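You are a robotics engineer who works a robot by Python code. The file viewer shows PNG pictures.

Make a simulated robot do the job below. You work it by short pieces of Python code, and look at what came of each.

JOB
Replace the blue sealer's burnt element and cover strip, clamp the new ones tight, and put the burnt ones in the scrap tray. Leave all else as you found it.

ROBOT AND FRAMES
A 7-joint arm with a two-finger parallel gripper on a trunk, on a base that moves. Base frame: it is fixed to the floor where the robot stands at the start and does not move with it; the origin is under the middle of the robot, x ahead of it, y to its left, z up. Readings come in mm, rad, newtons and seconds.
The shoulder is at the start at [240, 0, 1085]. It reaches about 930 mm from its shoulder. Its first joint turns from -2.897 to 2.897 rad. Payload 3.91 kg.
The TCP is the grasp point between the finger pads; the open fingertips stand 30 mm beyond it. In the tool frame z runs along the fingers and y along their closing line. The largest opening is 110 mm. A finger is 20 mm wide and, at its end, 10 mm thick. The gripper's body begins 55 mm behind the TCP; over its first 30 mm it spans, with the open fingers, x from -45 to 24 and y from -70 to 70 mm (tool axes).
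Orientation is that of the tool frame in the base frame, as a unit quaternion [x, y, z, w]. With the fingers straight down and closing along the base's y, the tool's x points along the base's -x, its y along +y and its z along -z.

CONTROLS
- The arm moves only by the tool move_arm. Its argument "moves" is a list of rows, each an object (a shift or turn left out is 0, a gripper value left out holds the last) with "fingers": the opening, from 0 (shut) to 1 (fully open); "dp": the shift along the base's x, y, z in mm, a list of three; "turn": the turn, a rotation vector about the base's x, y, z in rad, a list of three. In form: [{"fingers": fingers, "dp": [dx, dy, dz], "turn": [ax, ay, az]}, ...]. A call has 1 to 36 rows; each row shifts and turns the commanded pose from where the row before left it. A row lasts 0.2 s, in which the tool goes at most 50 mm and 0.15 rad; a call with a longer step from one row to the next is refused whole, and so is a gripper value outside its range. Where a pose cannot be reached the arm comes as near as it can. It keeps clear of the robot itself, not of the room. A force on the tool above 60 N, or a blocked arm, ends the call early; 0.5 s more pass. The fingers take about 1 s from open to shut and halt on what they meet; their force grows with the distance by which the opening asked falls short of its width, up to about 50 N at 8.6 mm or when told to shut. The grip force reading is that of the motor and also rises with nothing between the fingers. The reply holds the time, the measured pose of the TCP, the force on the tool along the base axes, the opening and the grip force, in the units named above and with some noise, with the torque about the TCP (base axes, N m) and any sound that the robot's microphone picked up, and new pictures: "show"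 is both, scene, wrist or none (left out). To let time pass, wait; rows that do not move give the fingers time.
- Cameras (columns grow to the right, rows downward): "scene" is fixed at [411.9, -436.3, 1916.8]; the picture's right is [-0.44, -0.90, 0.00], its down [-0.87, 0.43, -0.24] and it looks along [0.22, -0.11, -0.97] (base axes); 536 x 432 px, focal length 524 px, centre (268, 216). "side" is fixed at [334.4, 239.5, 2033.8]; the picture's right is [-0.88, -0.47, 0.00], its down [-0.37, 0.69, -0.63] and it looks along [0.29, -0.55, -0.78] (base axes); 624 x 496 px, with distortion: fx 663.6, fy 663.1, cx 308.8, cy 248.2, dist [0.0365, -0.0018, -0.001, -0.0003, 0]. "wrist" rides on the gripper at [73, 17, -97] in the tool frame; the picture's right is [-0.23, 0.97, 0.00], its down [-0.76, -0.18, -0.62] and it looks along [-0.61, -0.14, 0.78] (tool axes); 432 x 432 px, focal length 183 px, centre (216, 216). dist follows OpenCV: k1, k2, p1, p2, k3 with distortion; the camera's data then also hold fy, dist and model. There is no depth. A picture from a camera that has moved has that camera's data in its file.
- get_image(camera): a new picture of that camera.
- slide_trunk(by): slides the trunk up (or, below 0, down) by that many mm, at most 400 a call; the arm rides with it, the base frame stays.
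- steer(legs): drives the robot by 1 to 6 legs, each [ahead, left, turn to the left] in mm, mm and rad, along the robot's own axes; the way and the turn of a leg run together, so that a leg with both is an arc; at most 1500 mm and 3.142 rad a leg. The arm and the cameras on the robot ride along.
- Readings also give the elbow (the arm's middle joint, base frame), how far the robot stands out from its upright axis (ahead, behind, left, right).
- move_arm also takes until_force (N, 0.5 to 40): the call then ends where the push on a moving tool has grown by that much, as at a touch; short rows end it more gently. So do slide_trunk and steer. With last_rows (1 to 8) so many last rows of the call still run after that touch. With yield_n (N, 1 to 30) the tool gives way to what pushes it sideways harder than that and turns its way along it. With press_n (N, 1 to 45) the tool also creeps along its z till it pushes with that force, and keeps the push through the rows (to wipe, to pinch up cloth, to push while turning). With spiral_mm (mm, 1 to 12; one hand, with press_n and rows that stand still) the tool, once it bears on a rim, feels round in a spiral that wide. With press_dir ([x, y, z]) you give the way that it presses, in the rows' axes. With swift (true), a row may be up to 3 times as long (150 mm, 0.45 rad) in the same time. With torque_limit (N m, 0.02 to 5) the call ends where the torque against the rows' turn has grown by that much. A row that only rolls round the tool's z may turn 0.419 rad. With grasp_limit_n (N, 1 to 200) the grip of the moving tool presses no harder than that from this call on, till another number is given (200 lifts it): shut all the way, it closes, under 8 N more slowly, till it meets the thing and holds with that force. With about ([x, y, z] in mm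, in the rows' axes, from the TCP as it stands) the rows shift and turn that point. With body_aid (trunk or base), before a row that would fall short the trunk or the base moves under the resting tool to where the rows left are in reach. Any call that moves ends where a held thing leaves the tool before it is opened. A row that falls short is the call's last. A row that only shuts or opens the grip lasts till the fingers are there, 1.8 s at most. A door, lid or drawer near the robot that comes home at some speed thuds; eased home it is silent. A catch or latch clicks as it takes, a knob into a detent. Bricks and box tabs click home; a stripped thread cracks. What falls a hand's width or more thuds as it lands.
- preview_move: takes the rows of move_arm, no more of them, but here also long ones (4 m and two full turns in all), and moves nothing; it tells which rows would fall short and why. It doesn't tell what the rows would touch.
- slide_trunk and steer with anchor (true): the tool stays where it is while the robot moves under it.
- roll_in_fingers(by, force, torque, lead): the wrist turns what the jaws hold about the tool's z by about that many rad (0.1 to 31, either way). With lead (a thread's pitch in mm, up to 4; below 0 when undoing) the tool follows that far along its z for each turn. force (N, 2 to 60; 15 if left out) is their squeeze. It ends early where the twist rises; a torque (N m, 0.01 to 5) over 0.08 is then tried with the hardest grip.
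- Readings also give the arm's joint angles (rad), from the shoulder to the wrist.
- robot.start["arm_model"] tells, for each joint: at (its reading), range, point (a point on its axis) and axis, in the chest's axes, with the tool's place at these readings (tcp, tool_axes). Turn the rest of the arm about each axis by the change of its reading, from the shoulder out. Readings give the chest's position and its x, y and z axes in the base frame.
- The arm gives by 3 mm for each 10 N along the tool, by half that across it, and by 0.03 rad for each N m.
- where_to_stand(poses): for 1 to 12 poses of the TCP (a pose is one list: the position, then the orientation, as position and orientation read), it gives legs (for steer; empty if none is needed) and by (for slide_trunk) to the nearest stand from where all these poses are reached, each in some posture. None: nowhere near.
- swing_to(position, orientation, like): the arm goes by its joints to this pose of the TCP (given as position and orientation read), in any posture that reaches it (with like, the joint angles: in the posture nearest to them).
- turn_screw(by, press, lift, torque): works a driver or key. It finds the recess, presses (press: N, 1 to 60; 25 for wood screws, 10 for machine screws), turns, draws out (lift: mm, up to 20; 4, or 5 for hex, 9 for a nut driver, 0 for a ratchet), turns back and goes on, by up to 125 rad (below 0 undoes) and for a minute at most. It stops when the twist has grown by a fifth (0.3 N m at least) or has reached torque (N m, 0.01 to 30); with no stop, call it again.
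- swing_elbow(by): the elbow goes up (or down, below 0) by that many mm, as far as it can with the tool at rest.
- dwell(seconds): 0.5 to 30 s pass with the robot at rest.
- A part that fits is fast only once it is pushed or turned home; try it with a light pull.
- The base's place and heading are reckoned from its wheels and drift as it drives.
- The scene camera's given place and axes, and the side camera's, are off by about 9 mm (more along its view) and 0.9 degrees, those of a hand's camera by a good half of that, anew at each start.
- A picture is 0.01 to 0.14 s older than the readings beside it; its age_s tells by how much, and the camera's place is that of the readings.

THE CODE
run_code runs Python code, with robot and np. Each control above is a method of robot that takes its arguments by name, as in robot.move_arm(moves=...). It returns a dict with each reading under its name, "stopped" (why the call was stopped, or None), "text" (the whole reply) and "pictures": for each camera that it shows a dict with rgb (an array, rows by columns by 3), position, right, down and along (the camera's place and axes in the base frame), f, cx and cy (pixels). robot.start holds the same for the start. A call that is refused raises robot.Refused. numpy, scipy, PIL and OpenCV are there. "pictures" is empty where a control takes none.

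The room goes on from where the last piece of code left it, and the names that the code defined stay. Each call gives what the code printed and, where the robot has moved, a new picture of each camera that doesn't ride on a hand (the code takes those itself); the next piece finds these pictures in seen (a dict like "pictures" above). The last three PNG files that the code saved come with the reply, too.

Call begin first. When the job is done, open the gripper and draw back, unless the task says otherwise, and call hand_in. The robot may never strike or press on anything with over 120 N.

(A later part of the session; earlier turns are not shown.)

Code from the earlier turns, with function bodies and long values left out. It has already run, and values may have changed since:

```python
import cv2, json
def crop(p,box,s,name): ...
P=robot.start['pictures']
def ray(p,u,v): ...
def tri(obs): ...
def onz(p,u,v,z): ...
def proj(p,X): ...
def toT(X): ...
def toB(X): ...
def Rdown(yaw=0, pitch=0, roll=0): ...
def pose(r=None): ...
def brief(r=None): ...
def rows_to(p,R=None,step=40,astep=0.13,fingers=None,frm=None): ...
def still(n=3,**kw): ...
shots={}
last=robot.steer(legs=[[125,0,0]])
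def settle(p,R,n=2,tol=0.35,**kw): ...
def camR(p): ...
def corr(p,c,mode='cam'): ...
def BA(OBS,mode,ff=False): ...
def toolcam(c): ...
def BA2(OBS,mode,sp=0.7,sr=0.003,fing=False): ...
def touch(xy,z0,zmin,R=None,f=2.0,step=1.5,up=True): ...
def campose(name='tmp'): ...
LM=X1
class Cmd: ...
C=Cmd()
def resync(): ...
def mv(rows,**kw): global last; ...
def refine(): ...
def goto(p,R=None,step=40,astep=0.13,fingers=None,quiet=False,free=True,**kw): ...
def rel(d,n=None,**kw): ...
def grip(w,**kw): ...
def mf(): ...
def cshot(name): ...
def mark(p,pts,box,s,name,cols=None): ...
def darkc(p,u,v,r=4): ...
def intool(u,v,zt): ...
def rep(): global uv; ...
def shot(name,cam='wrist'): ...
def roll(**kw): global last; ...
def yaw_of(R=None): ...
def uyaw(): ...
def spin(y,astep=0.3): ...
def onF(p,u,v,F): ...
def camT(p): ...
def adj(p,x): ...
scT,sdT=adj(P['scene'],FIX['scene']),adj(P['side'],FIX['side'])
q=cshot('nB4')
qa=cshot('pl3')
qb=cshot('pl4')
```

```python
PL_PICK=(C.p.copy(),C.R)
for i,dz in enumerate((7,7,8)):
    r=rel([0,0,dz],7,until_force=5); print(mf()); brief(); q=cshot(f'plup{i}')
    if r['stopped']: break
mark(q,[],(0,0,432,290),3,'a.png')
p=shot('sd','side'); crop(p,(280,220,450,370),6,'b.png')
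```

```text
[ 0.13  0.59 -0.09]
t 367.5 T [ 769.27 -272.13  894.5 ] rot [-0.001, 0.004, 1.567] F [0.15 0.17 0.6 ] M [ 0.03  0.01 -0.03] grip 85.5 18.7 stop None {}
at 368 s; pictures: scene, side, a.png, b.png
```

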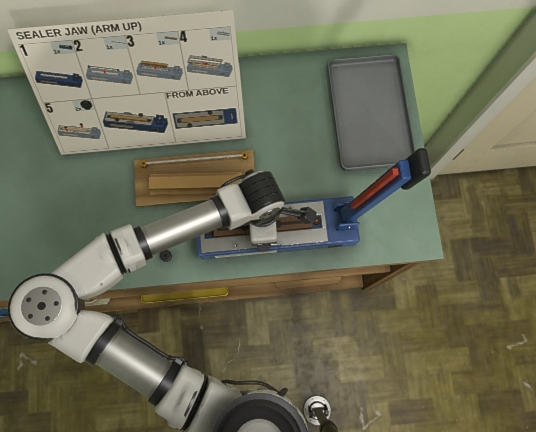

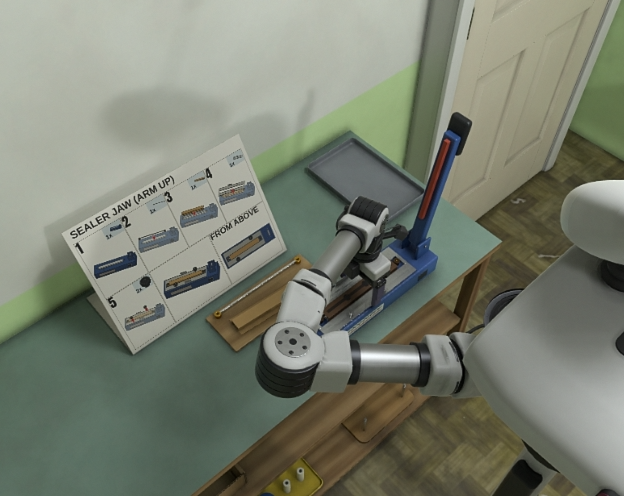

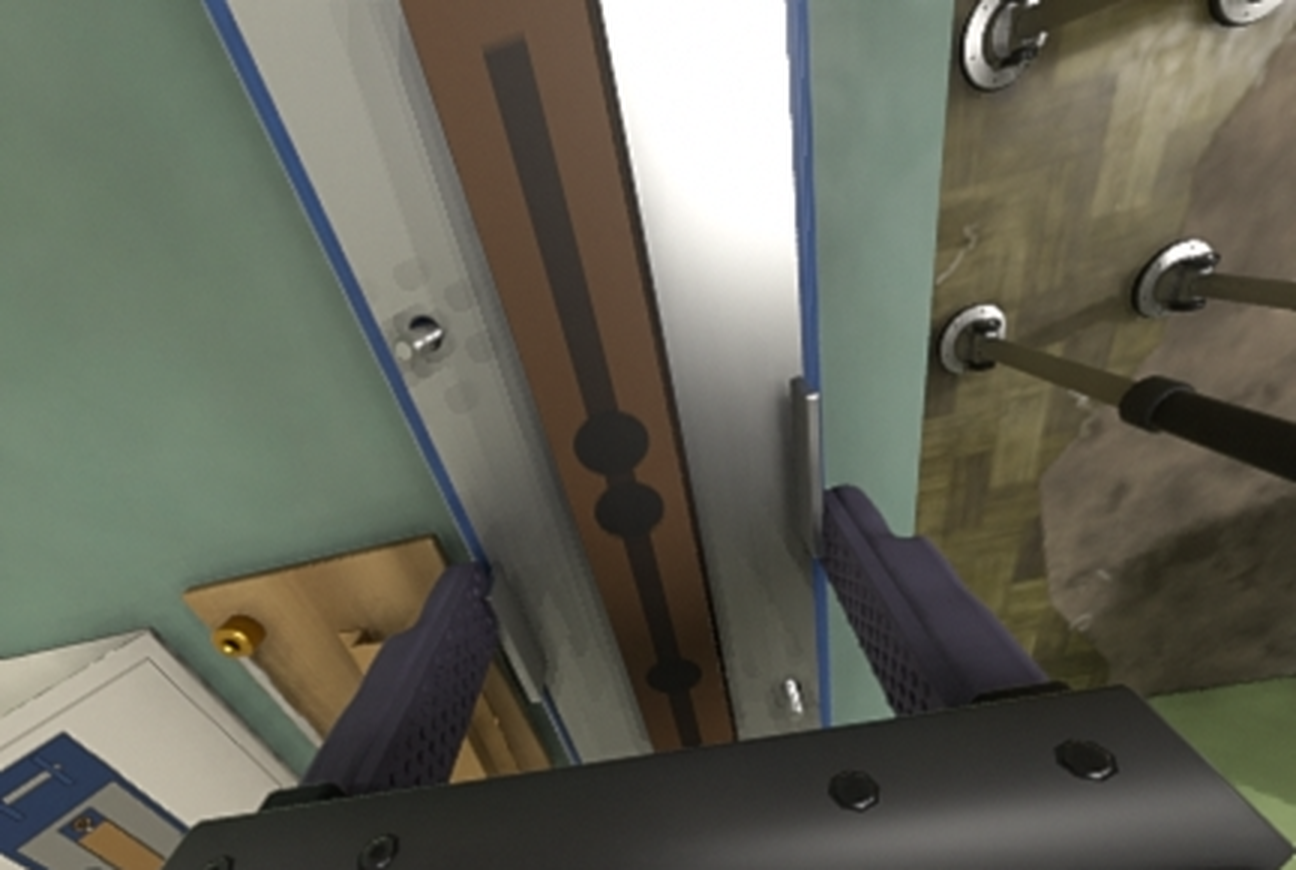

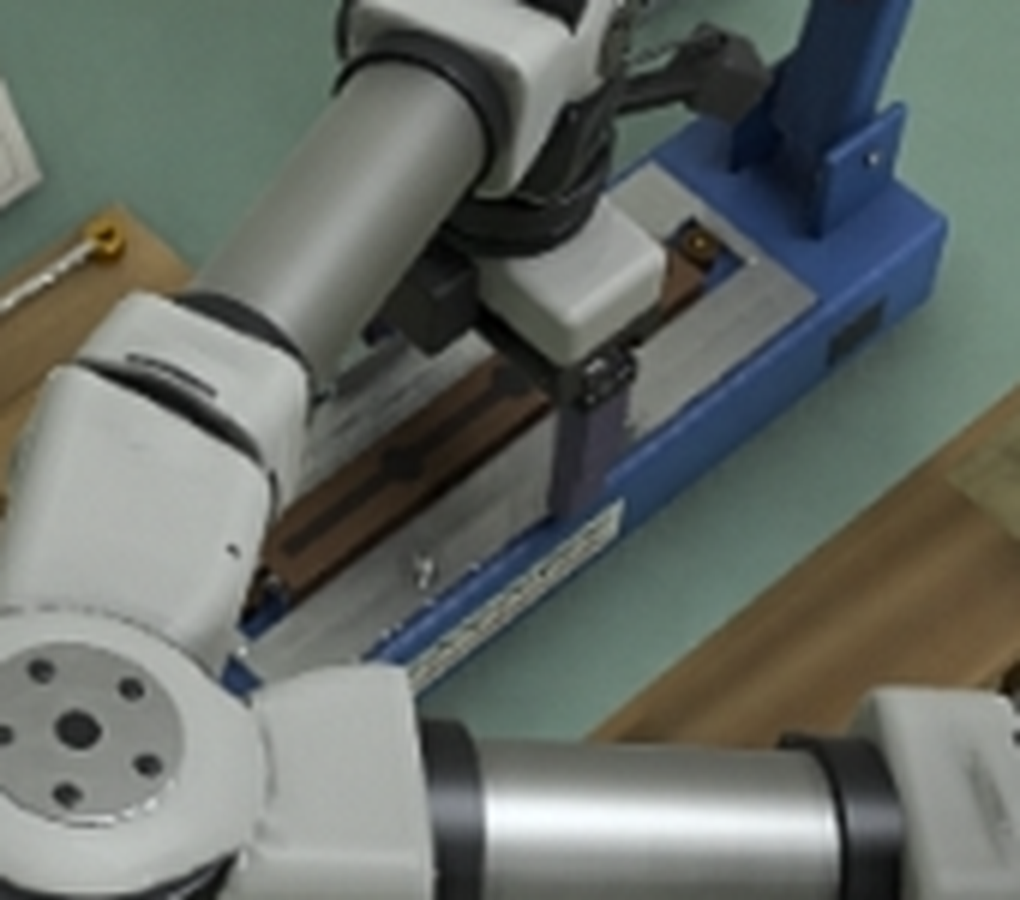

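```python
print(r['text'])
for i in range(6):
    rel([0,0,1.0]); f=mf(); print(f,toT(last['ft_torque']),pose()[0],last['grip_width'])
    if np.linalg.norm(f)>7: break
q=cshot('plup0'); mark(q,[],(0,0,432,290),3,'a.png')
```

```text
time: 366.6
position: [615.6, -535.6, 894.5]
orientation: [-0.561, 0.828, 0.0, -0.002]
contact_force: [1.1, 1.0, -1.2]
ft_torque: [0.05, 0.03, -0.05]
grip_width: 85.5
grasp_force: 18.4
joint angles: [-1.031, 1.759, 1.63, 2.279, 1.463, 1.401, 0.361]
elbow: [586.9, -178.2, 1156.7]
joints allow a turn about the tool's z of: [2.618, -3.316]
trunk travel left (down, up): [-606.0, 77.0]
robot x, y, heading: [64.2, -287.1, -0.355]
stands out: [661.0, 340.0, 355.0, 340.0]
chest position: [196.4, -335.8, 1090.1]
chest axes: [[0.937, -0.3494, -0.0001], [0.3494, 0.937, 0.0], [0.0001, 0.0, 1.0]]
stopped in row 4: the force on the tool changed by as much as was asked; the commanded pose now lies on the row's line, as far along as the tool got
[ 2.86  2.39 -2.2 ] [ 0.02 -0.05 -0.01] [ 769.18 -272.17  894.5 ] 85.5
[ 2.77  2.25 -4.33] [ 0.02 -0.1   0.  ] [ 769.08 -272.21  894.8 ] 85.5
[ 0.52  2.76 -4.15] [ 0.05 -0.02  0.  ] [ 768.44 -270.85  897.6 ] 85.5
[ 0.2   3.3  -4.13] [0.06 0.04 0.01] [ 770.42 -271.79  898.7 ] 85.5
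[-0.03  3.44 -4.33] [ 0.11  0.02 -0.01] [ 769.14 -271.54  898.8 ] 85.5
[ 0.2   3.63 -4.79] [ 0.12 -0.02 -0.04] [ 769.14 -271.54  899.  ] 85.5
at 376 s; pictures: scene, side, a.png
```

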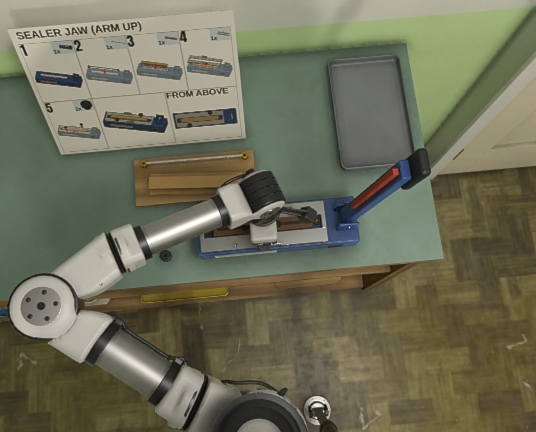

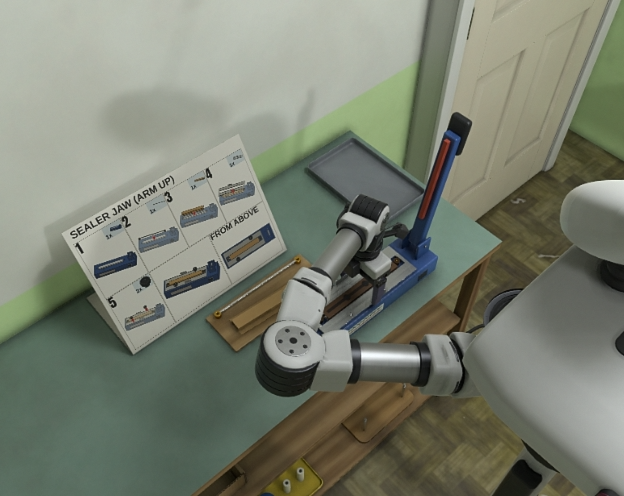

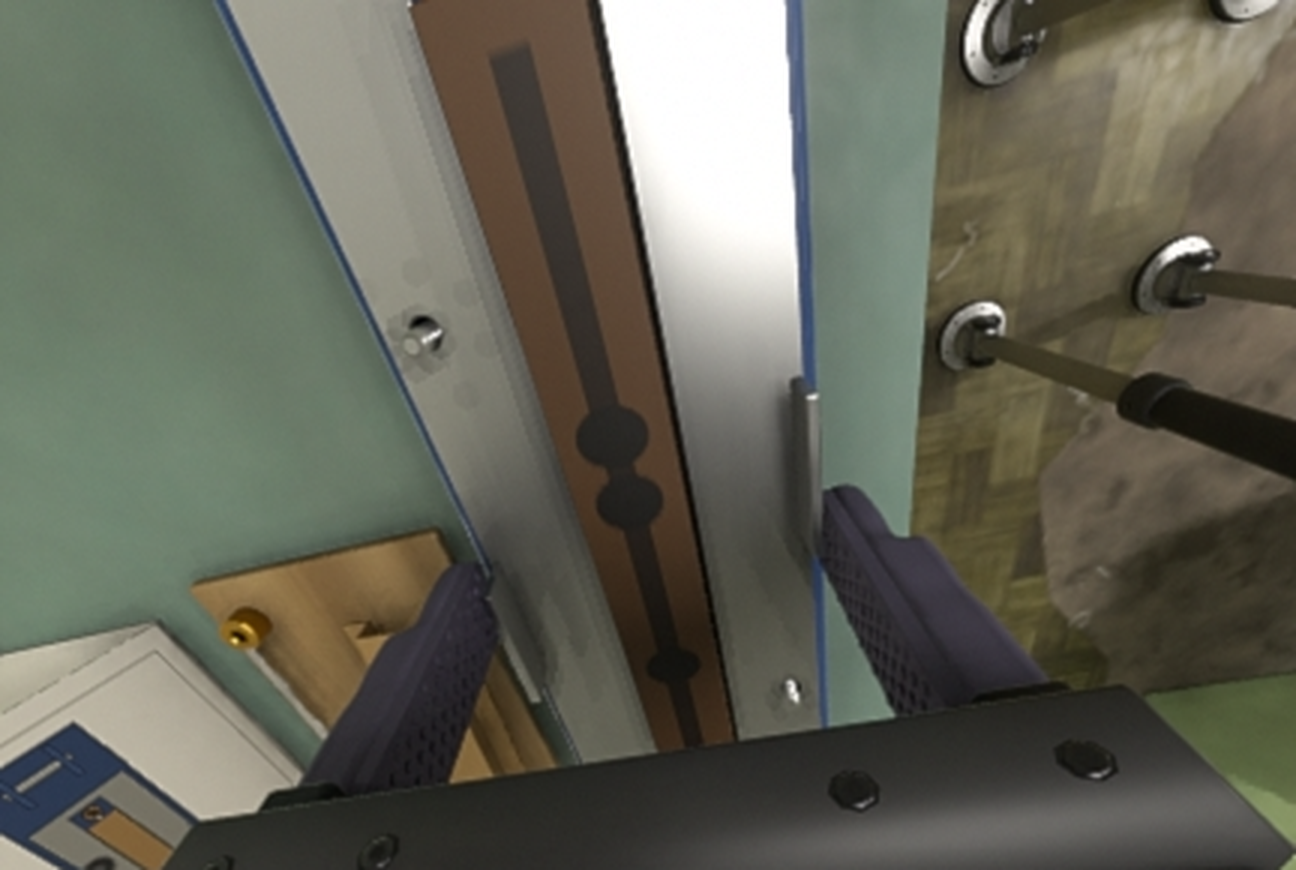

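```python
def creep(dz,n,gain=0.3,fmax=9,bias=np.zeros(3),verbose=True):
    f=mf()-bias
    for i in range(n):
        lat=np.where(np.abs(f[:2])>0.6,np.clip(f[:2]*gain,-1,1),0)
        mv([{'dp':toB([lat[0],lat[1],dz]).tolist()}]+[{'dp':[0,0,0]}]*4); f=toT(last['mean force'])-bias
        if verbose: print(f,toT(last['ft_torque']),pose()[0],last['grip_width'])
        if np.linalg.norm(f)>fmax or last['stopped']: break
    return f
creep(0,2); creep(1.5,9); q=cshot('plup1'); mark(q,[],(0,0,432,290),3,'a.png')
```

```text
[-0.29  1.04 -3.18] [ 0.03  0.08 -0.03] [ 769.14 -271.54  898.9 ] 85.5
[-0.31  0.15 -3.55] [-0.    0.03  0.04] [ 770.04 -270.    898.9 ] 85.5
[ 0.52 -0.   -3.56] [-0.02 -0.01  0.  ] [ 769.6  -269.42  900.4 ] 85.5
[ 0.06  0.04 -3.54] [ 0.02 -0.01 -0.03] [ 768.41 -269.68  901.4 ] 85.5
[-0.22 -0.54 -3.22] [-0.    0.03  0.01] [ 770.36 -269.98  904.8 ] 85.5
[ 0.79 -0.55 -3.81] [ 0.04 -0.   -0.02] [ 768.61 -269.38  905.  ] 85.5
[ 0.25  0.14 -3.63] [ 0.01  0.03 -0.01] [ 770.47 -269.72  906.9 ] 85.5
[-0.16  0.16 -3.43] [ 0.01 -0.02  0.  ] [ 770.02 -269.15  908.2 ] 85.5
[ 0.03 -0.12 -3.27] [-0.01  0.04  0.  ] [ 769.52 -269.24  910.  ] 85.5
[ 0.01 -0.07 -3.47] [-0.01 -0.01  0.  ] [ 770.1  -269.87  911.8 ] 85.5
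[-0.2   0.18 -3.36] [-0.05  0.04  0.01] [ 771.47 -269.54  914.2 ] 85.5
at 390 s; pictures: scene, side, a.png
```

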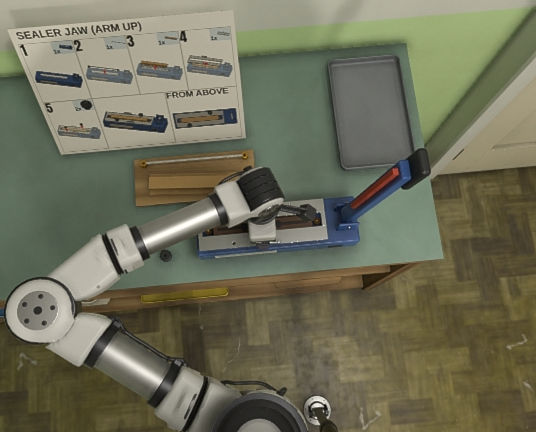

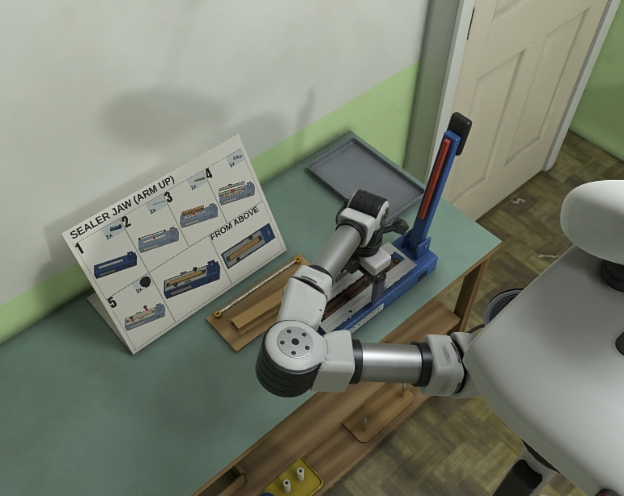

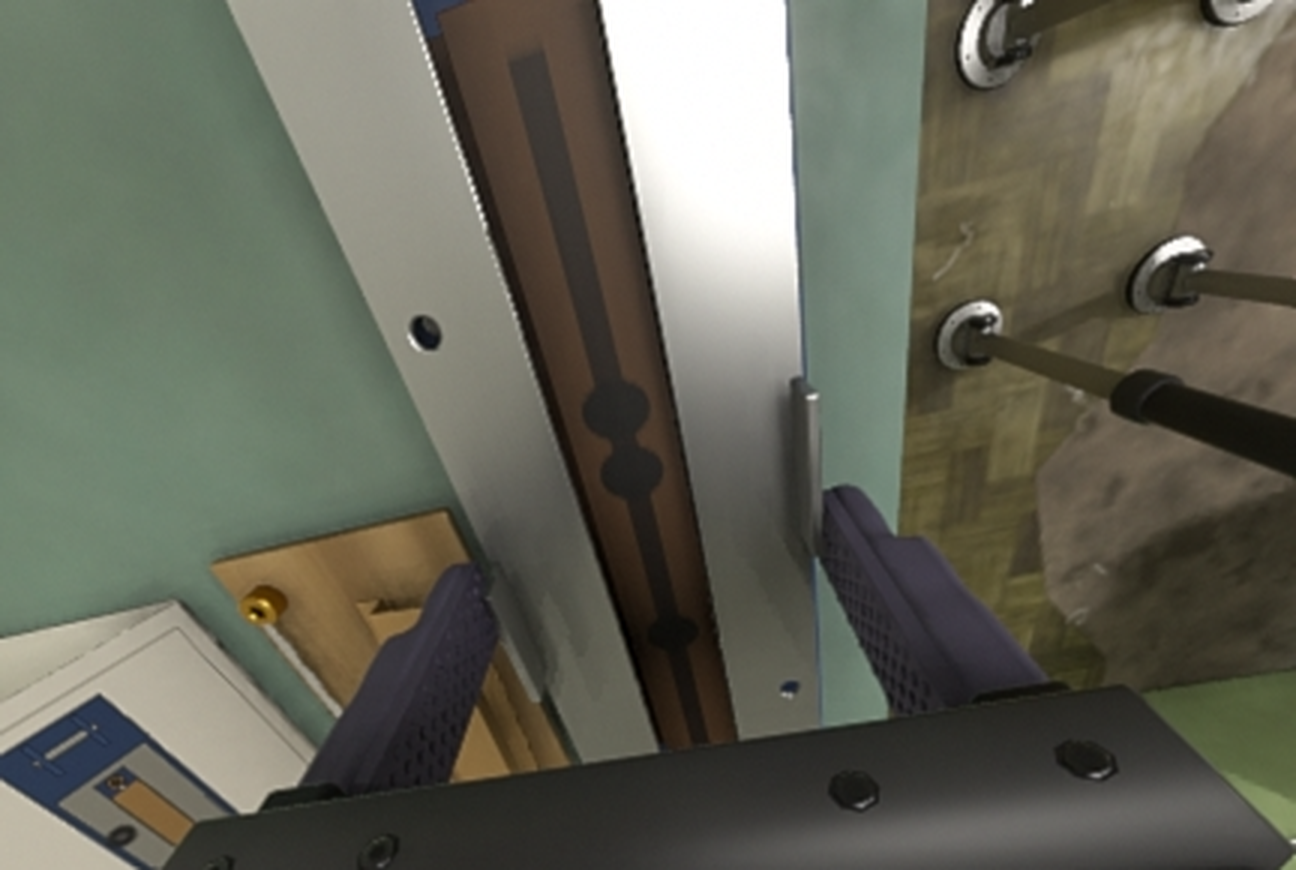

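```python
PL_REF=shots['plup1']
rel([0,0,30],3)
print(robot.preview_move(moves=rows_to([770,120,945],Rdown(np.pi/2))+rows_to([770,120,840],Rdown(np.pi/2),frm=(np.array([770,120,945.]),Rdown(np.pi/2))))['text'])
goto([770,120,945],Rdown(np.pi/2),step=20); print(last['joint angles'],toT(last['elbow']))
goto([770,120,850],Rdown(np.pi/2),step=15); q=cshot('plpark0'); mark(q,[],(0,0,432,290),3,'a.png')
r=rel([0,0,-20],20,until_force=4); brief(); print(mf(),C.p)
```

```text
every row is in reach
t 395.6 T [770.04 121.34 946.  ] rot [0.003, -0.006, 1.577] F [-0.63 -0.03 -4.1 ] M [-0.01  0.02 -0.01] grip 85.5 19.0 stop None {}
   cmd [770.26 120.93 945.86] [0.001, -0.004, 1.574]
[-1.644, 1.719, 1.541, 1.751, 1.426, 1.573, 1.475] [ 408.59  119.16 1147.2 ]
t 398.1 T [769.46 121.43 847.1 ] rot [-0.002, -0.0, 1.57] F [ 0.29 -0.74 -3.9 ] M [ 0.02 -0.01  0.01] grip 85.5 19.0 stop None {}
   cmd [769.94 120.57 849.16] [-0.0, -0.0, 1.57]
t 401.6 T [768.42 120.81 837.8 ] rot [-0.002, -0.0, 1.57] F [-0.22  0.56 -1.7 ] M [ 0.03  0.02 -0.01] grip 85.5 18.8 stop stopped in row 15: the force on the tool changed by as much as was asked; the commanded pose now lies on the row's line, as far along as the tool got {}
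[-0.13 -0.32 -2.67] [768.73 120.68 837.71]
at 402 s; pictures: scene, side, a.png
```

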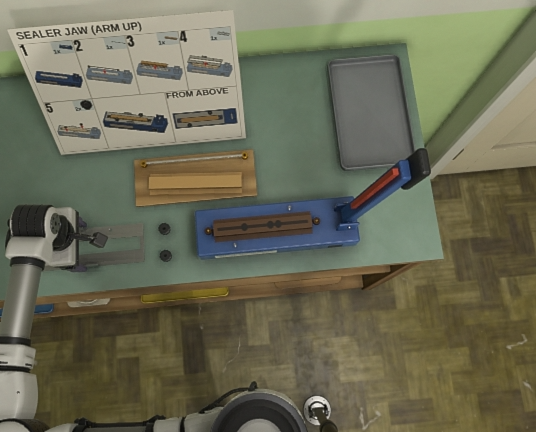

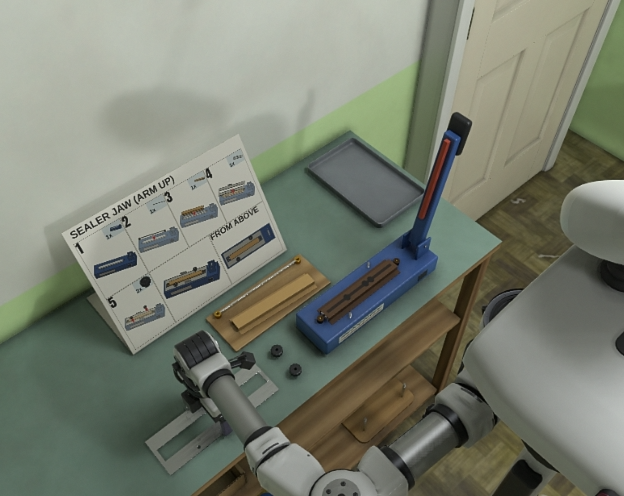

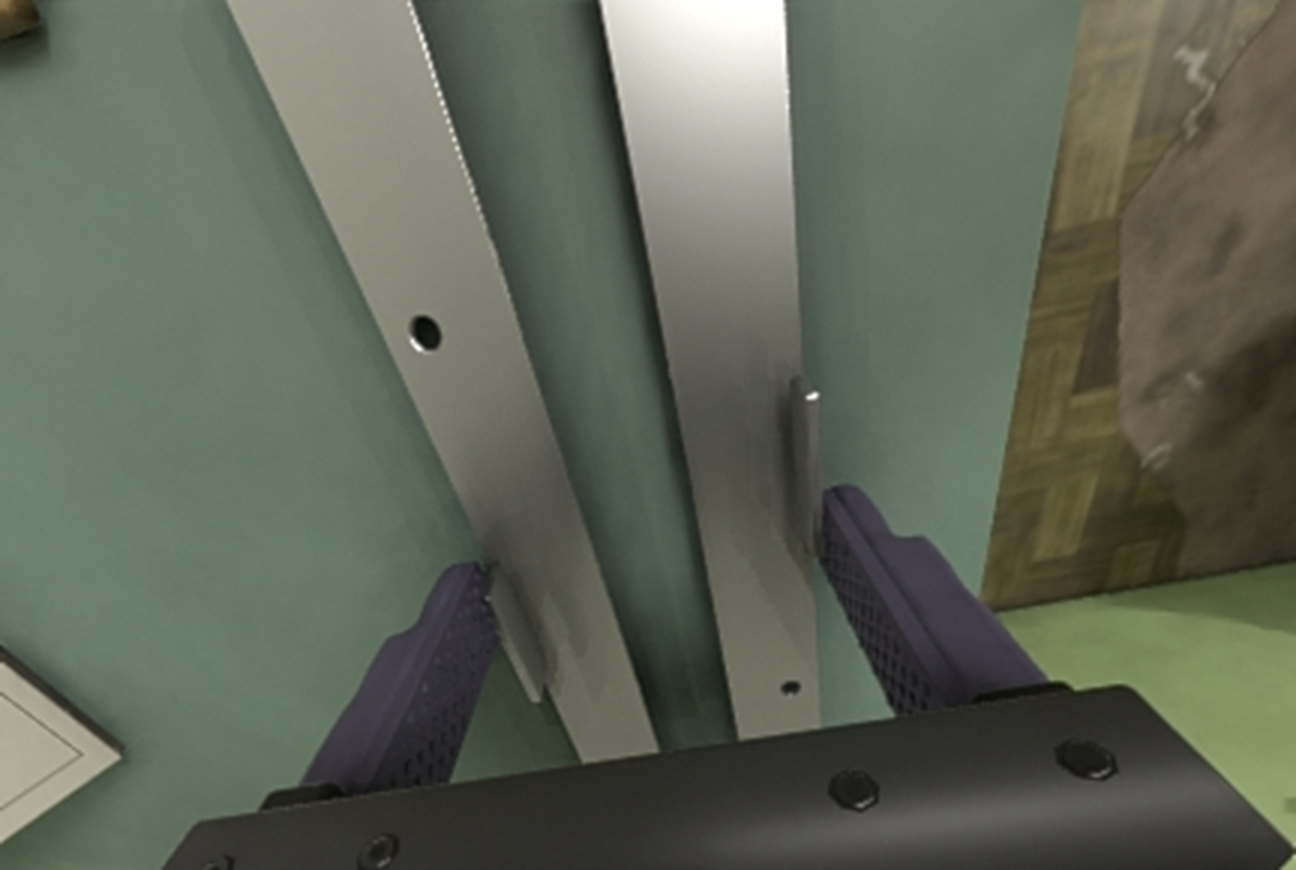

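```python
rel([0,0,-1.0]); print(mf()); PL_PARK=(C.p.copy(),C.R); q=cshot('plpark1')
grip(100); q=cshot('plpark2'); brief()
goto([770,120,950],Rdown(np.pi/2),step=15,quiet=True)
goto([790,-260,950],Rdown(0),quiet=True); q=cshot('d0'); mark(q,[],(0,0,432,290),3,'a.png')
goto([770,-270,935],Rdown(np.pi/2),quiet=True); q=cshot('d1'); mark(q,[],(0,0,432,290),3,'b.png')
```

```text
[-0.1  -0.1  -2.84]
t 404.9 T [770.01 120.04 837.2 ] rot [-0.002, -0.0, 1.57] F [ 0.56 -0.32  0.  ] M [ 0.   -0.01  0.02] grip 99.4 0.1 stop None {}
at 414 s; pictures: scene, side, a.png, b.png
```

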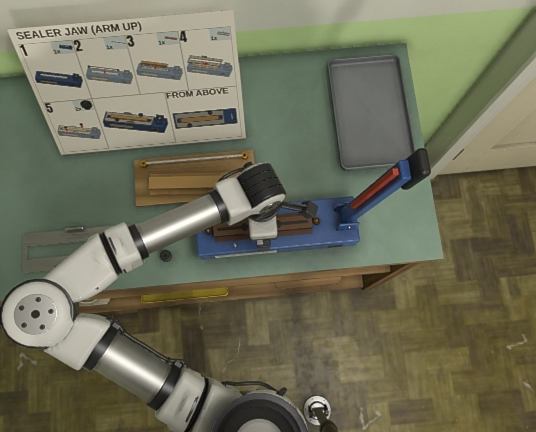

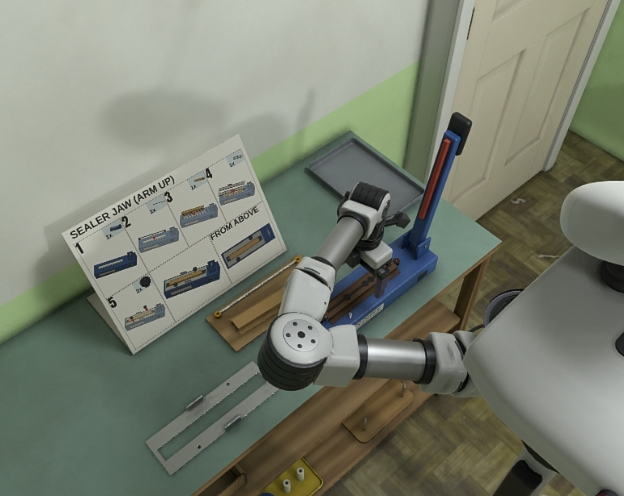

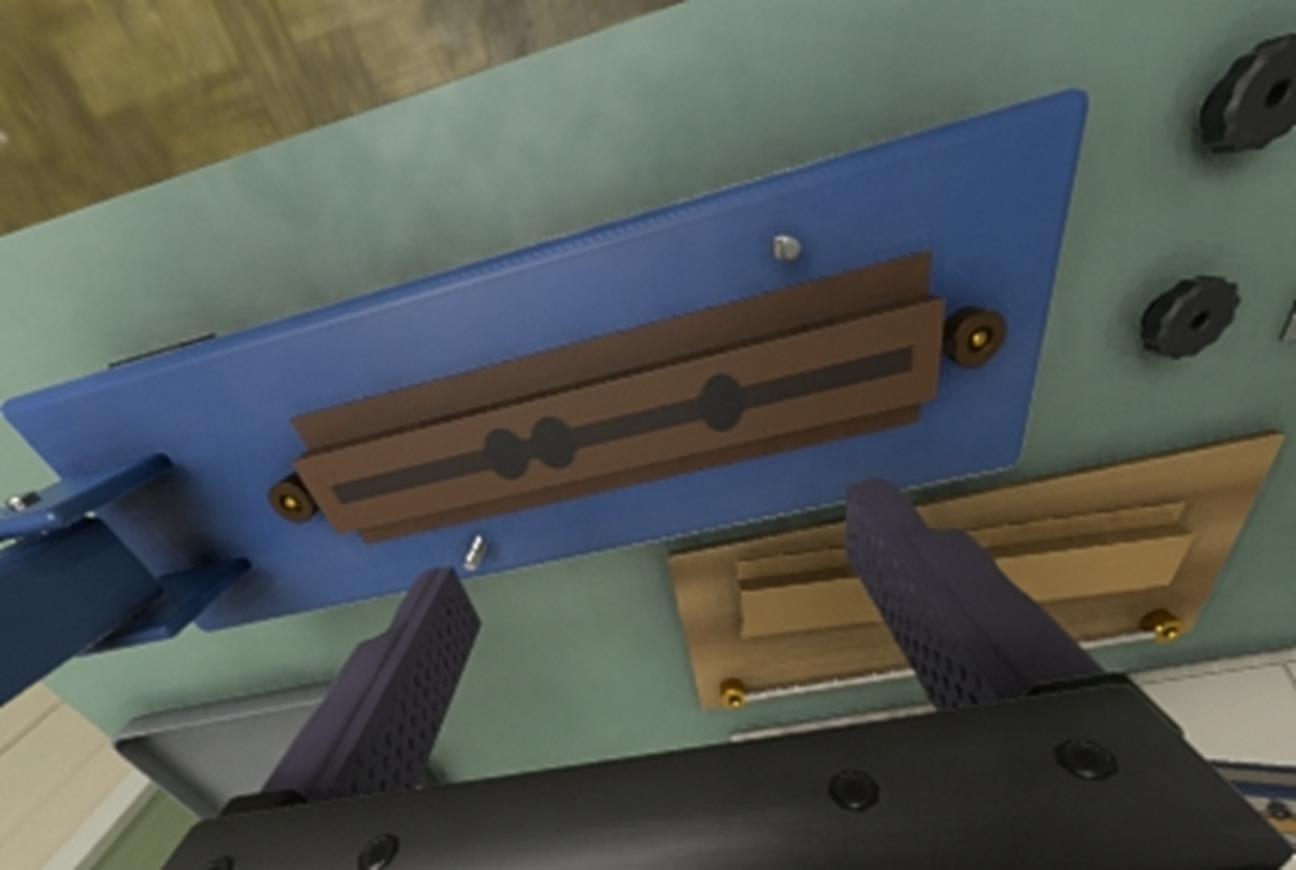

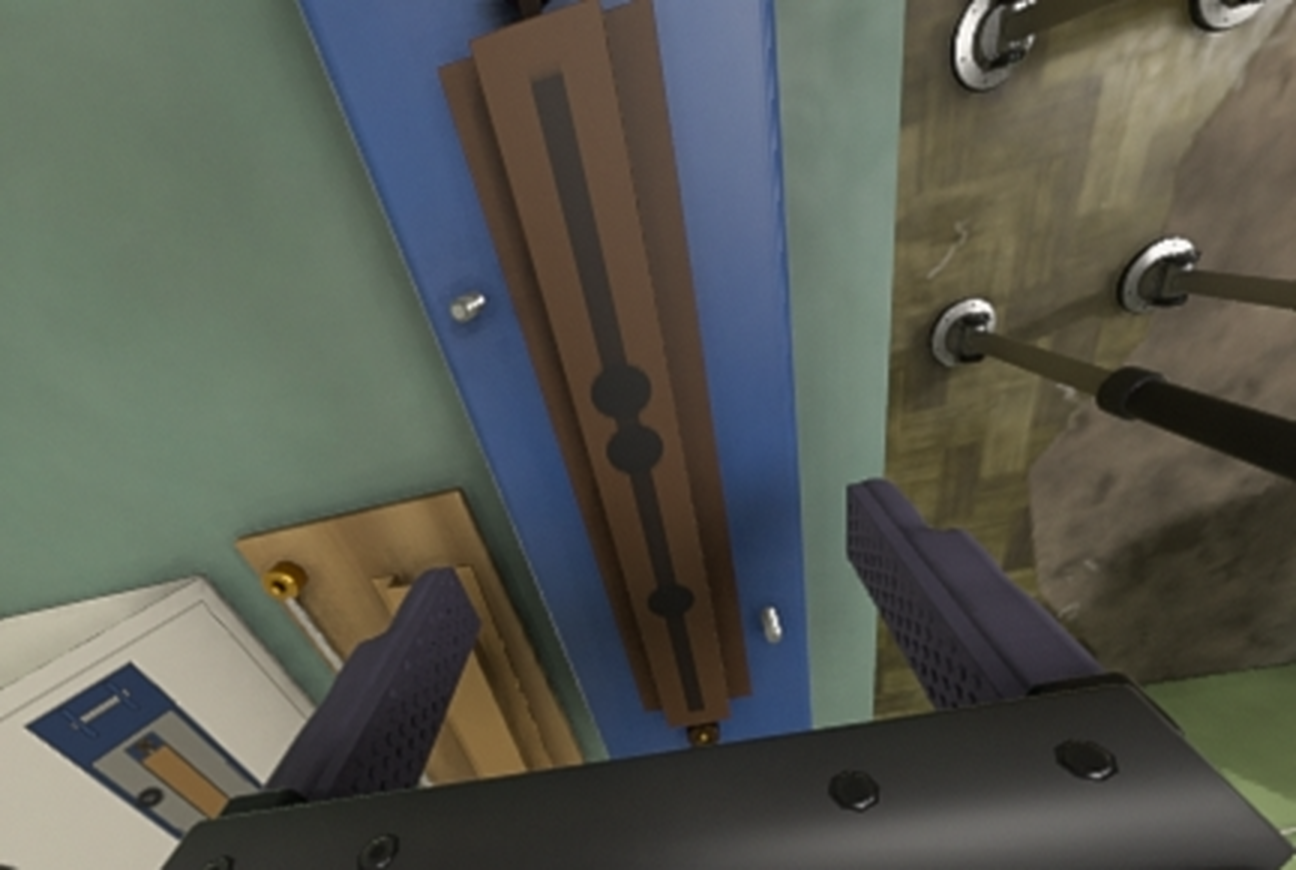

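```python
grip(42)
goto([770.1,-270.3,910],Rdown(np.pi/2),step=15,quiet=True)
goto([770.1,-270.3,892.5],Rdown(np.pi/2),step=2,until_force=3)
qa=cshot('cv0'); mark(qa,[],(60,0,360,270),3,'a.png')
grip(0,grasp_limit_n=12); still(3); brief(); print(mf())
qb=cshot('cv1')
creep(1.5,4,fmax=6); qb=cshot('cv2'); mark(qb,[],(60,0,360,270),3,'b.png')
```

```text
t 423.1 T [ 769.02 -270.41  891.5 ] rot [0.001, -0.004, 1.575] F [-0.26  0.65 -0.2 ] M [-0.04  0.01 -0.03] grip 42.7 0.1 stop None {}
   cmd [ 770.12 -270.27  892.39] [0.0, -0.001, 1.571]
t 425.9 T [ 769.11 -270.37  891.5 ] rot [0.001, -0.004, 1.575] F [-0.58 -0.44 -1.2 ] M [ 0.02 -0.03  0.03] grip 26.9 8.9 stop None {}
[0.1  0.16 0.18]
[-0.3   0.21  0.12] [ 0.02 -0.01 -0.02] [ 770.11 -270.19  893.9 ] 26.9
[ 0.28 -0.24 -0.14] [-0.    0.01 -0.01] [ 771.65 -270.55  895.1 ] 26.9
[-0.08 -0.07 -0.14] [-0.04  0.01  0.01] [ 770.57 -272.16  896.9 ] 26.9
[-0.06 -0.2  -0.29] [-0.01  0.04 -0.01] [ 769.7  -271.32  897.8 ] 26.9
at 432 s; pictures: scene, side, a.png, b.png
```

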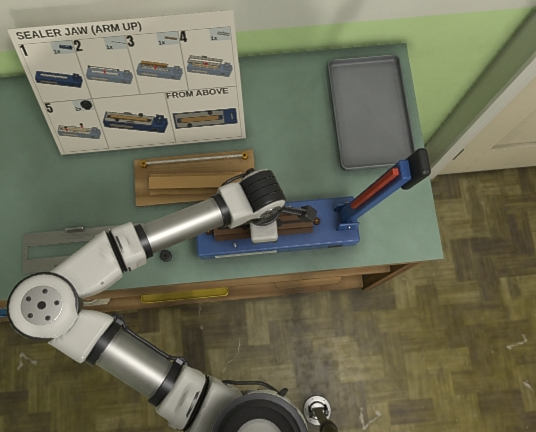

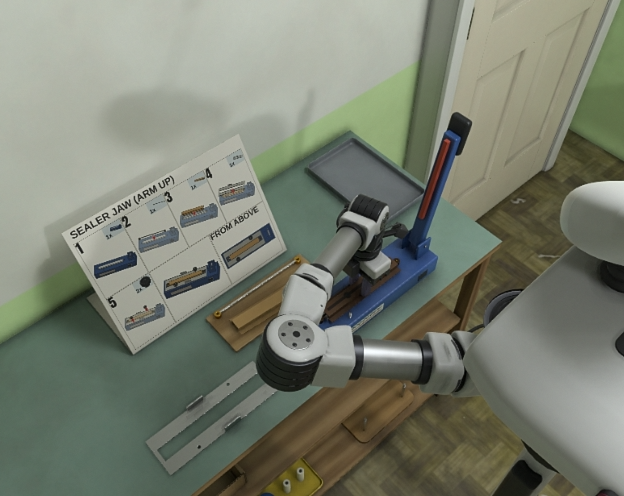

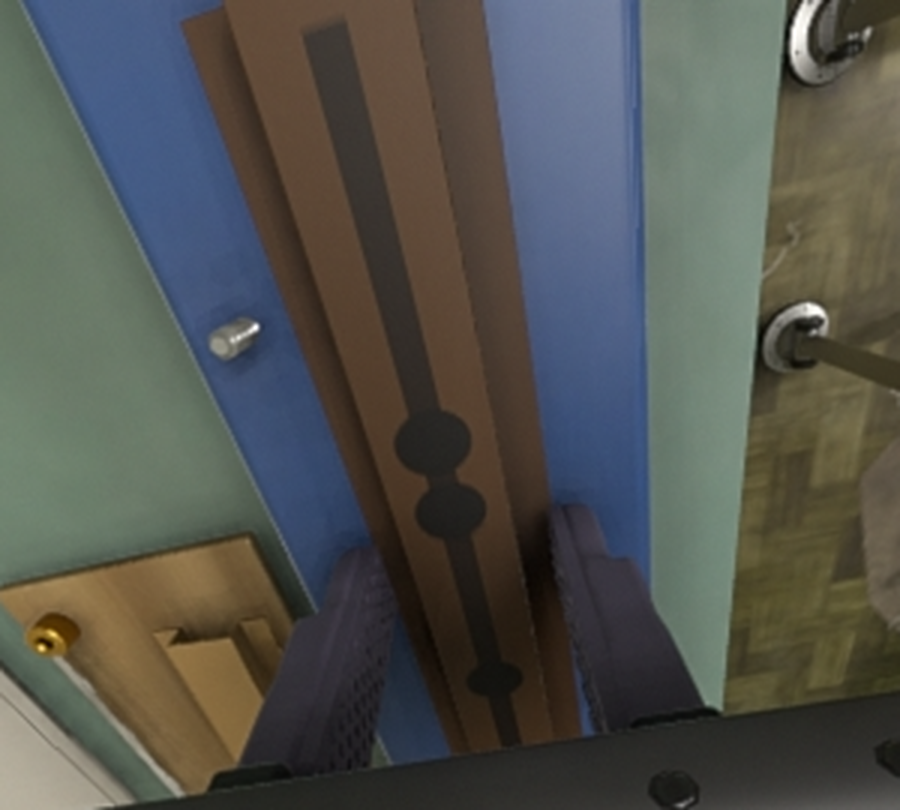

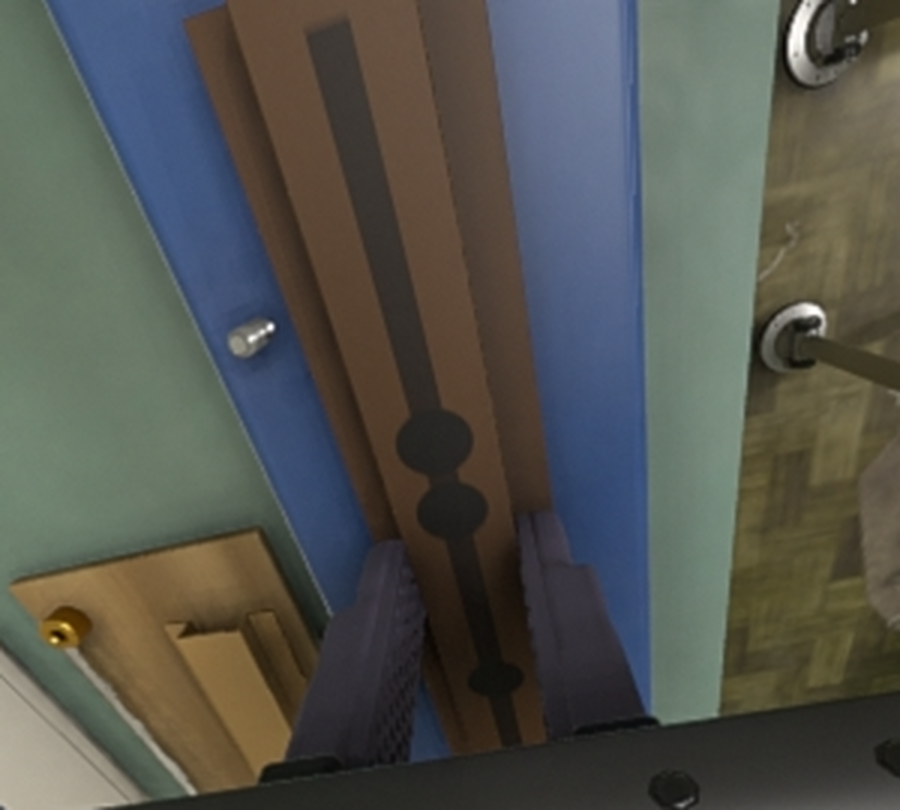

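```python
creep(2.5,4,fmax=5,verbose=False); brief()
goto([770,-270,960],Rdown(np.pi/2),step=15,quiet=True)
goto([860,-290,980],Rdown(np.pi/2),step=25,quiet=True); spin(0,0.2); brief()
STAND1=toT(last['robot x, y, heading'][:2]+[0]); print(STAND1,last['robot x, y, heading'])
last=robot.steer(legs=[[110,70,0]]); resync(); brief(); print(last['joint angles'],toT(last['elbow']),toT(last['chest position']))
q=cshot('tr0'); mark(q,[],(0,0,432,290),3,'a.png')
print(robot.preview_move(moves=rows_to([1028,-570,960],Rdown(0))+rows_to([1028,-570,840],Rdown(0),frm=(np.array([1028,-570,960.]),Rdown(0))))['text'])
```

```text
t 437.7 T [ 770.23 -269.93  909.8 ] rot [0.001, -0.004, 1.575] F [ 0.67  0.48 -0.4 ] M [ 0.01 -0.02  0.02] grip 26.9 9.0 stop None {}
t 443.8 T [ 860.44 -290.65  978.5 ] rot [-0.0, 0.002, 0.002] F [ 0.08  0.35 -1.1 ] M [-0.05 -0.02 -0.01] grip 26.9 9.8 stop None {}
[ 165.23 -243.43    0.  ] [64.3, -287.1, -0.355]
t 445.4 T [ 970.72 -220.88  979.5 ] rot [0.002, 0.002, -0.002] F [ 0.34  0.24 -0.8 ] M [-0.01 -0.01  0.04] grip 26.9 9.4 stop None {}
[-0.852, 1.74, 1.438, 1.932, 1.365, 1.635, 2.063] [ 772.9   81.4 1155.7] [ 416.56 -171.73 1089.4 ]
every row is in reach
at 445 s; pictures: scene, side, a.png
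```

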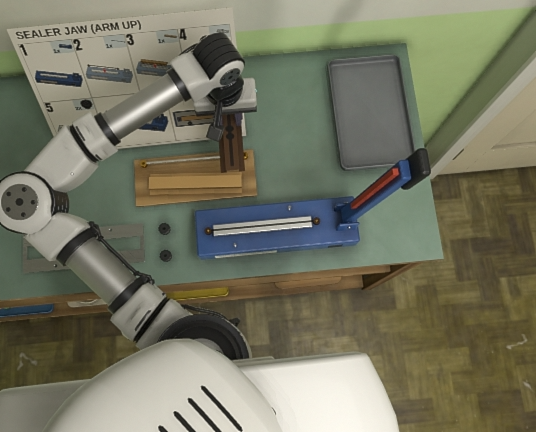

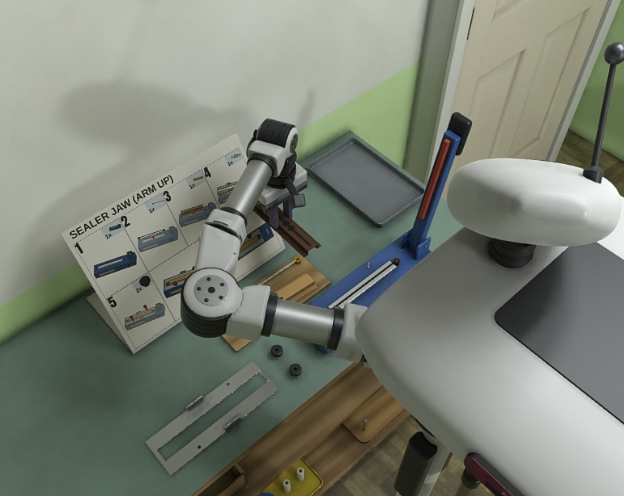

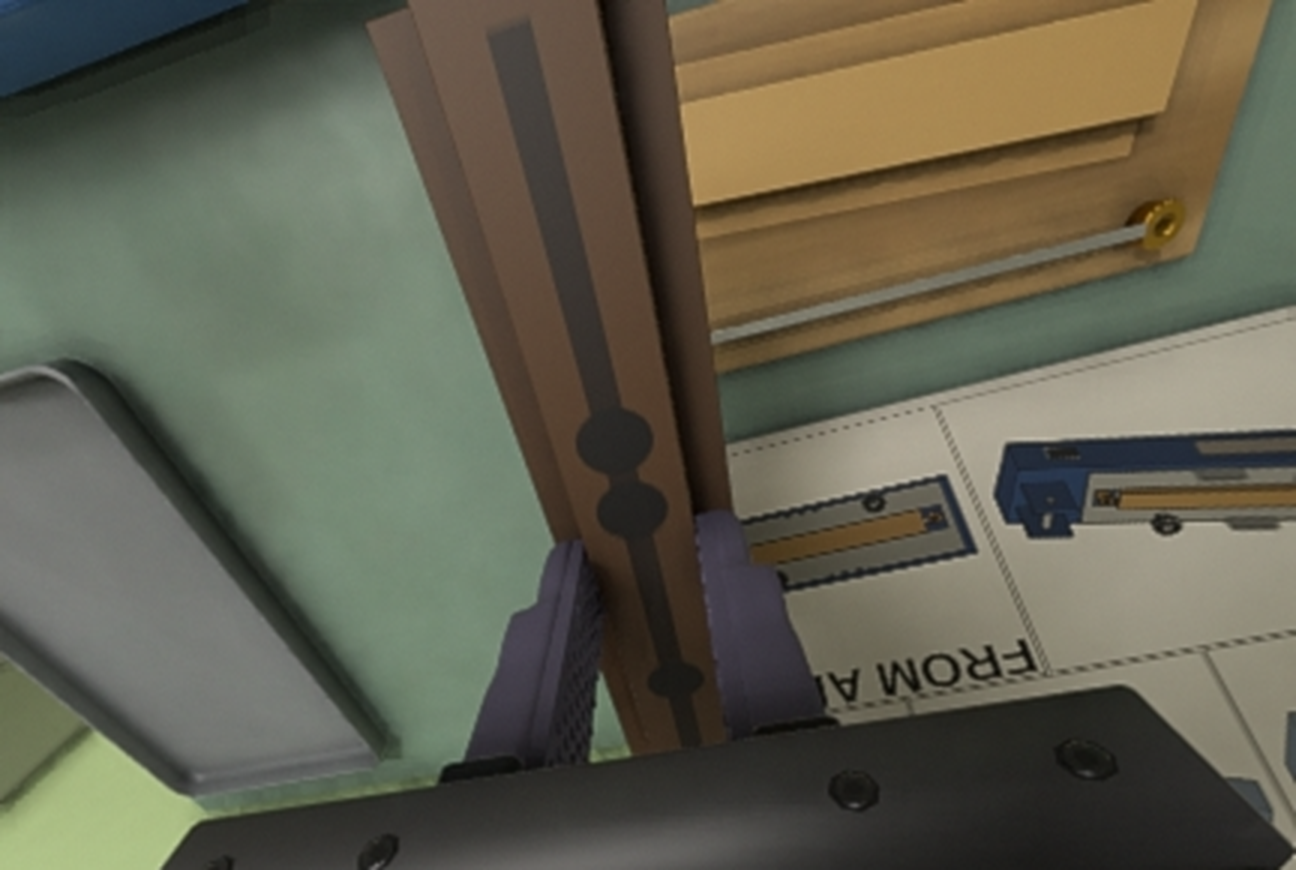

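```python
goto([930,-260,985],Rdown(0),step=15,quiet=True); goto([960,-400,980],Rdown(0),step=25,quiet=True)
a=shot('sc','scene'); b=shot('sd','side')
def shift_between(A,B,box):
    x0,y0,x1,y1=box
    ga=A[y0:y1,x0:x1].astype(np.float32).mean(2); gb=B[y0:y1,x0:x1].astype(np.float32).mean(2)
    return np.round(cv2.phaseCorrelate(ga,gb,cv2.createHanningWindow((x1-x0,y1-y0),cv2.CV_32F))[0],2)
print('card shift px',shift_between(P['scene']['rgb'],a['rgb'],(10,15,130,80)),shift_between(P['side']['rgb'],b['rgb'],(65,190,170,300)))
for k,(aa,bb) in {'cardTR':((233,11),(239,135)),'cardTL':((8,29),(62,234)),'cardBL':((61,154),(132,354)),'cardBR':((246,138),(287,250))}.items(): print(k,*tri([(scT,*aa),(sdT,*bb)]))
print(toT(last['elbow']),last['joint angles'])
goto([1025,-500,960],Rdown(0),step=20); print(toT(last['elbow']),last['joint angles'])
q=cshot('tr1'); mark(q,[],(0,0,432,290),3,'a.png')
```

```text
card shift px [-0.22 -0.88] [-0.62 -0.25]
cardTR [1141.96 -250.91 1064.32] [0.81, 0.81]
cardTL [1146.33  170.17 1060.9 ] [0.75, 0.75]
cardBL [995.19 172.51 801.59] [1.29, 1.29]
cardBR [ 992.29 -251.15  804.29] [0.31, 0.31]
[ 850.81  -56.85 1168.5 ] [-0.407, 1.78, 1.494, 1.768, 1.347, 1.606, 1.787]
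t 451.6 T [1024.17 -498.98  959.9 ] rot [-0.006, -0.001, 0.004] F [ 0.59 -0.41 -0.1 ] M [ 0.02  0.01 -0.02] grip 26.9 8.5 stop None {}
   cmd [1024.76 -499.72  960.12] [-0.001, -0.0, 0.001]
[ 873.22 -168.63 1149.8 ] [-0.08, 1.737, 1.58, 1.333, 1.407, 1.595, 1.897]
at 452 s; pictures: scene, side, a.png
```

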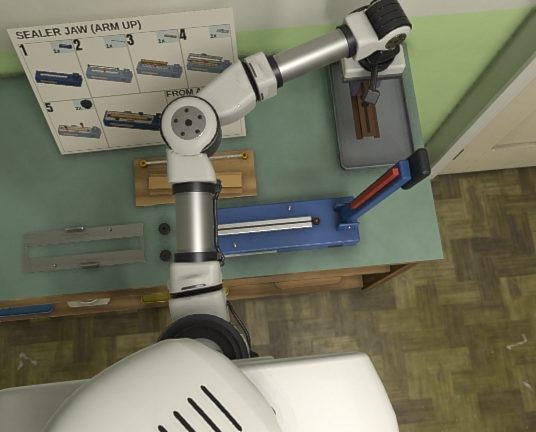

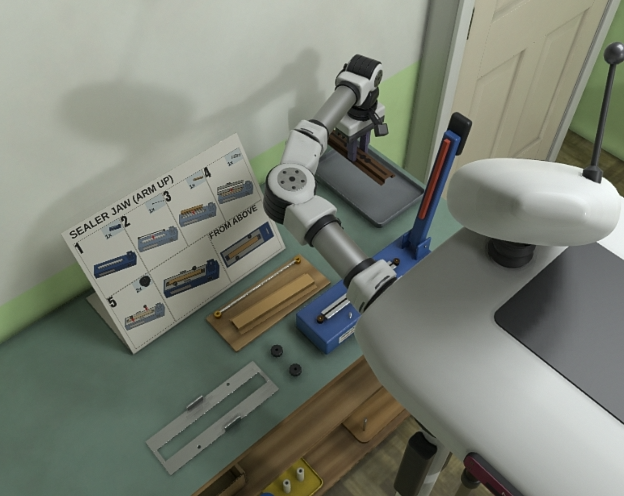

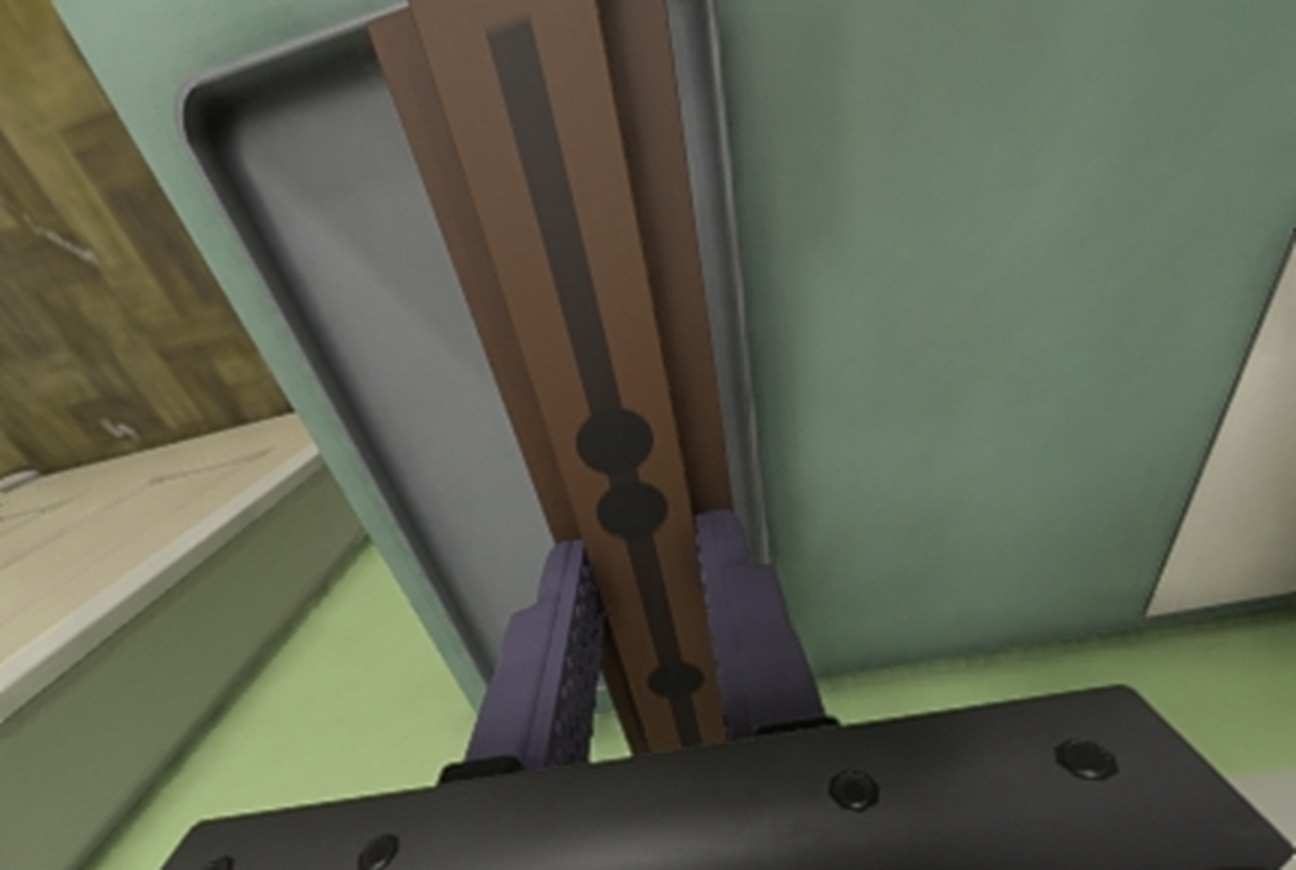

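```python
a=shot('sc','scene')
print('card right part',shift_between(P['scene']['rgb'],a['rgb'],(150,12,235,60)),'left part',shift_between(P['scene']['rgb'],a['rgb'],(10,25,90,150)))
for u in [(183,110),(300,45),(400,8),(330,400),(470,660),(712,20),(745,330),(765,540)]: print(u,onz(q,u[0]/3,u[1]/3,818))
goto([1027,-570,900],Rdown(0),step=15); print(toT(last['elbow']),last['joint angles'])
q=cshot('tr2'); mark(q,[],(0,0,432,290),3,'a.png')
```

```text
card right part [-0.47 -1.91] left part [0.12 0.21]
(183, 110) [ 897.92 -621.1   818.  ]
(300, 45) [ 893.71 -576.5   818.  ]
(400, 8) [ 893.67 -543.58  818.  ]
(330, 400) [ 985.35 -625.09  818.  ]
(470, 660) [1128.06 -626.96  818.  ]
(712, 20) [ 916.19 -455.36  818.  ]
(745, 330) [ 997.89 -455.05  818.  ]
(765, 540) [1088.9  -455.81  818.  ]
t 453.9 T [1026.91 -568.53  899.2 ] rot [-0.002, -0.002, 0.006] F [ 0.07 -0.19 -0.9 ] M [-0.01 -0.03  0.01] grip 26.9 9.3 stop None {}
   cmd [1027.02 -569.89  900.02] [-0.001, -0.0, 0.001]
[ 871.39 -245.15 1113.3 ] [0.124, 1.648, 1.649, 1.119, 1.468, 1.529, 1.915]
at 454 s; pictures: scene, side, a.png
```

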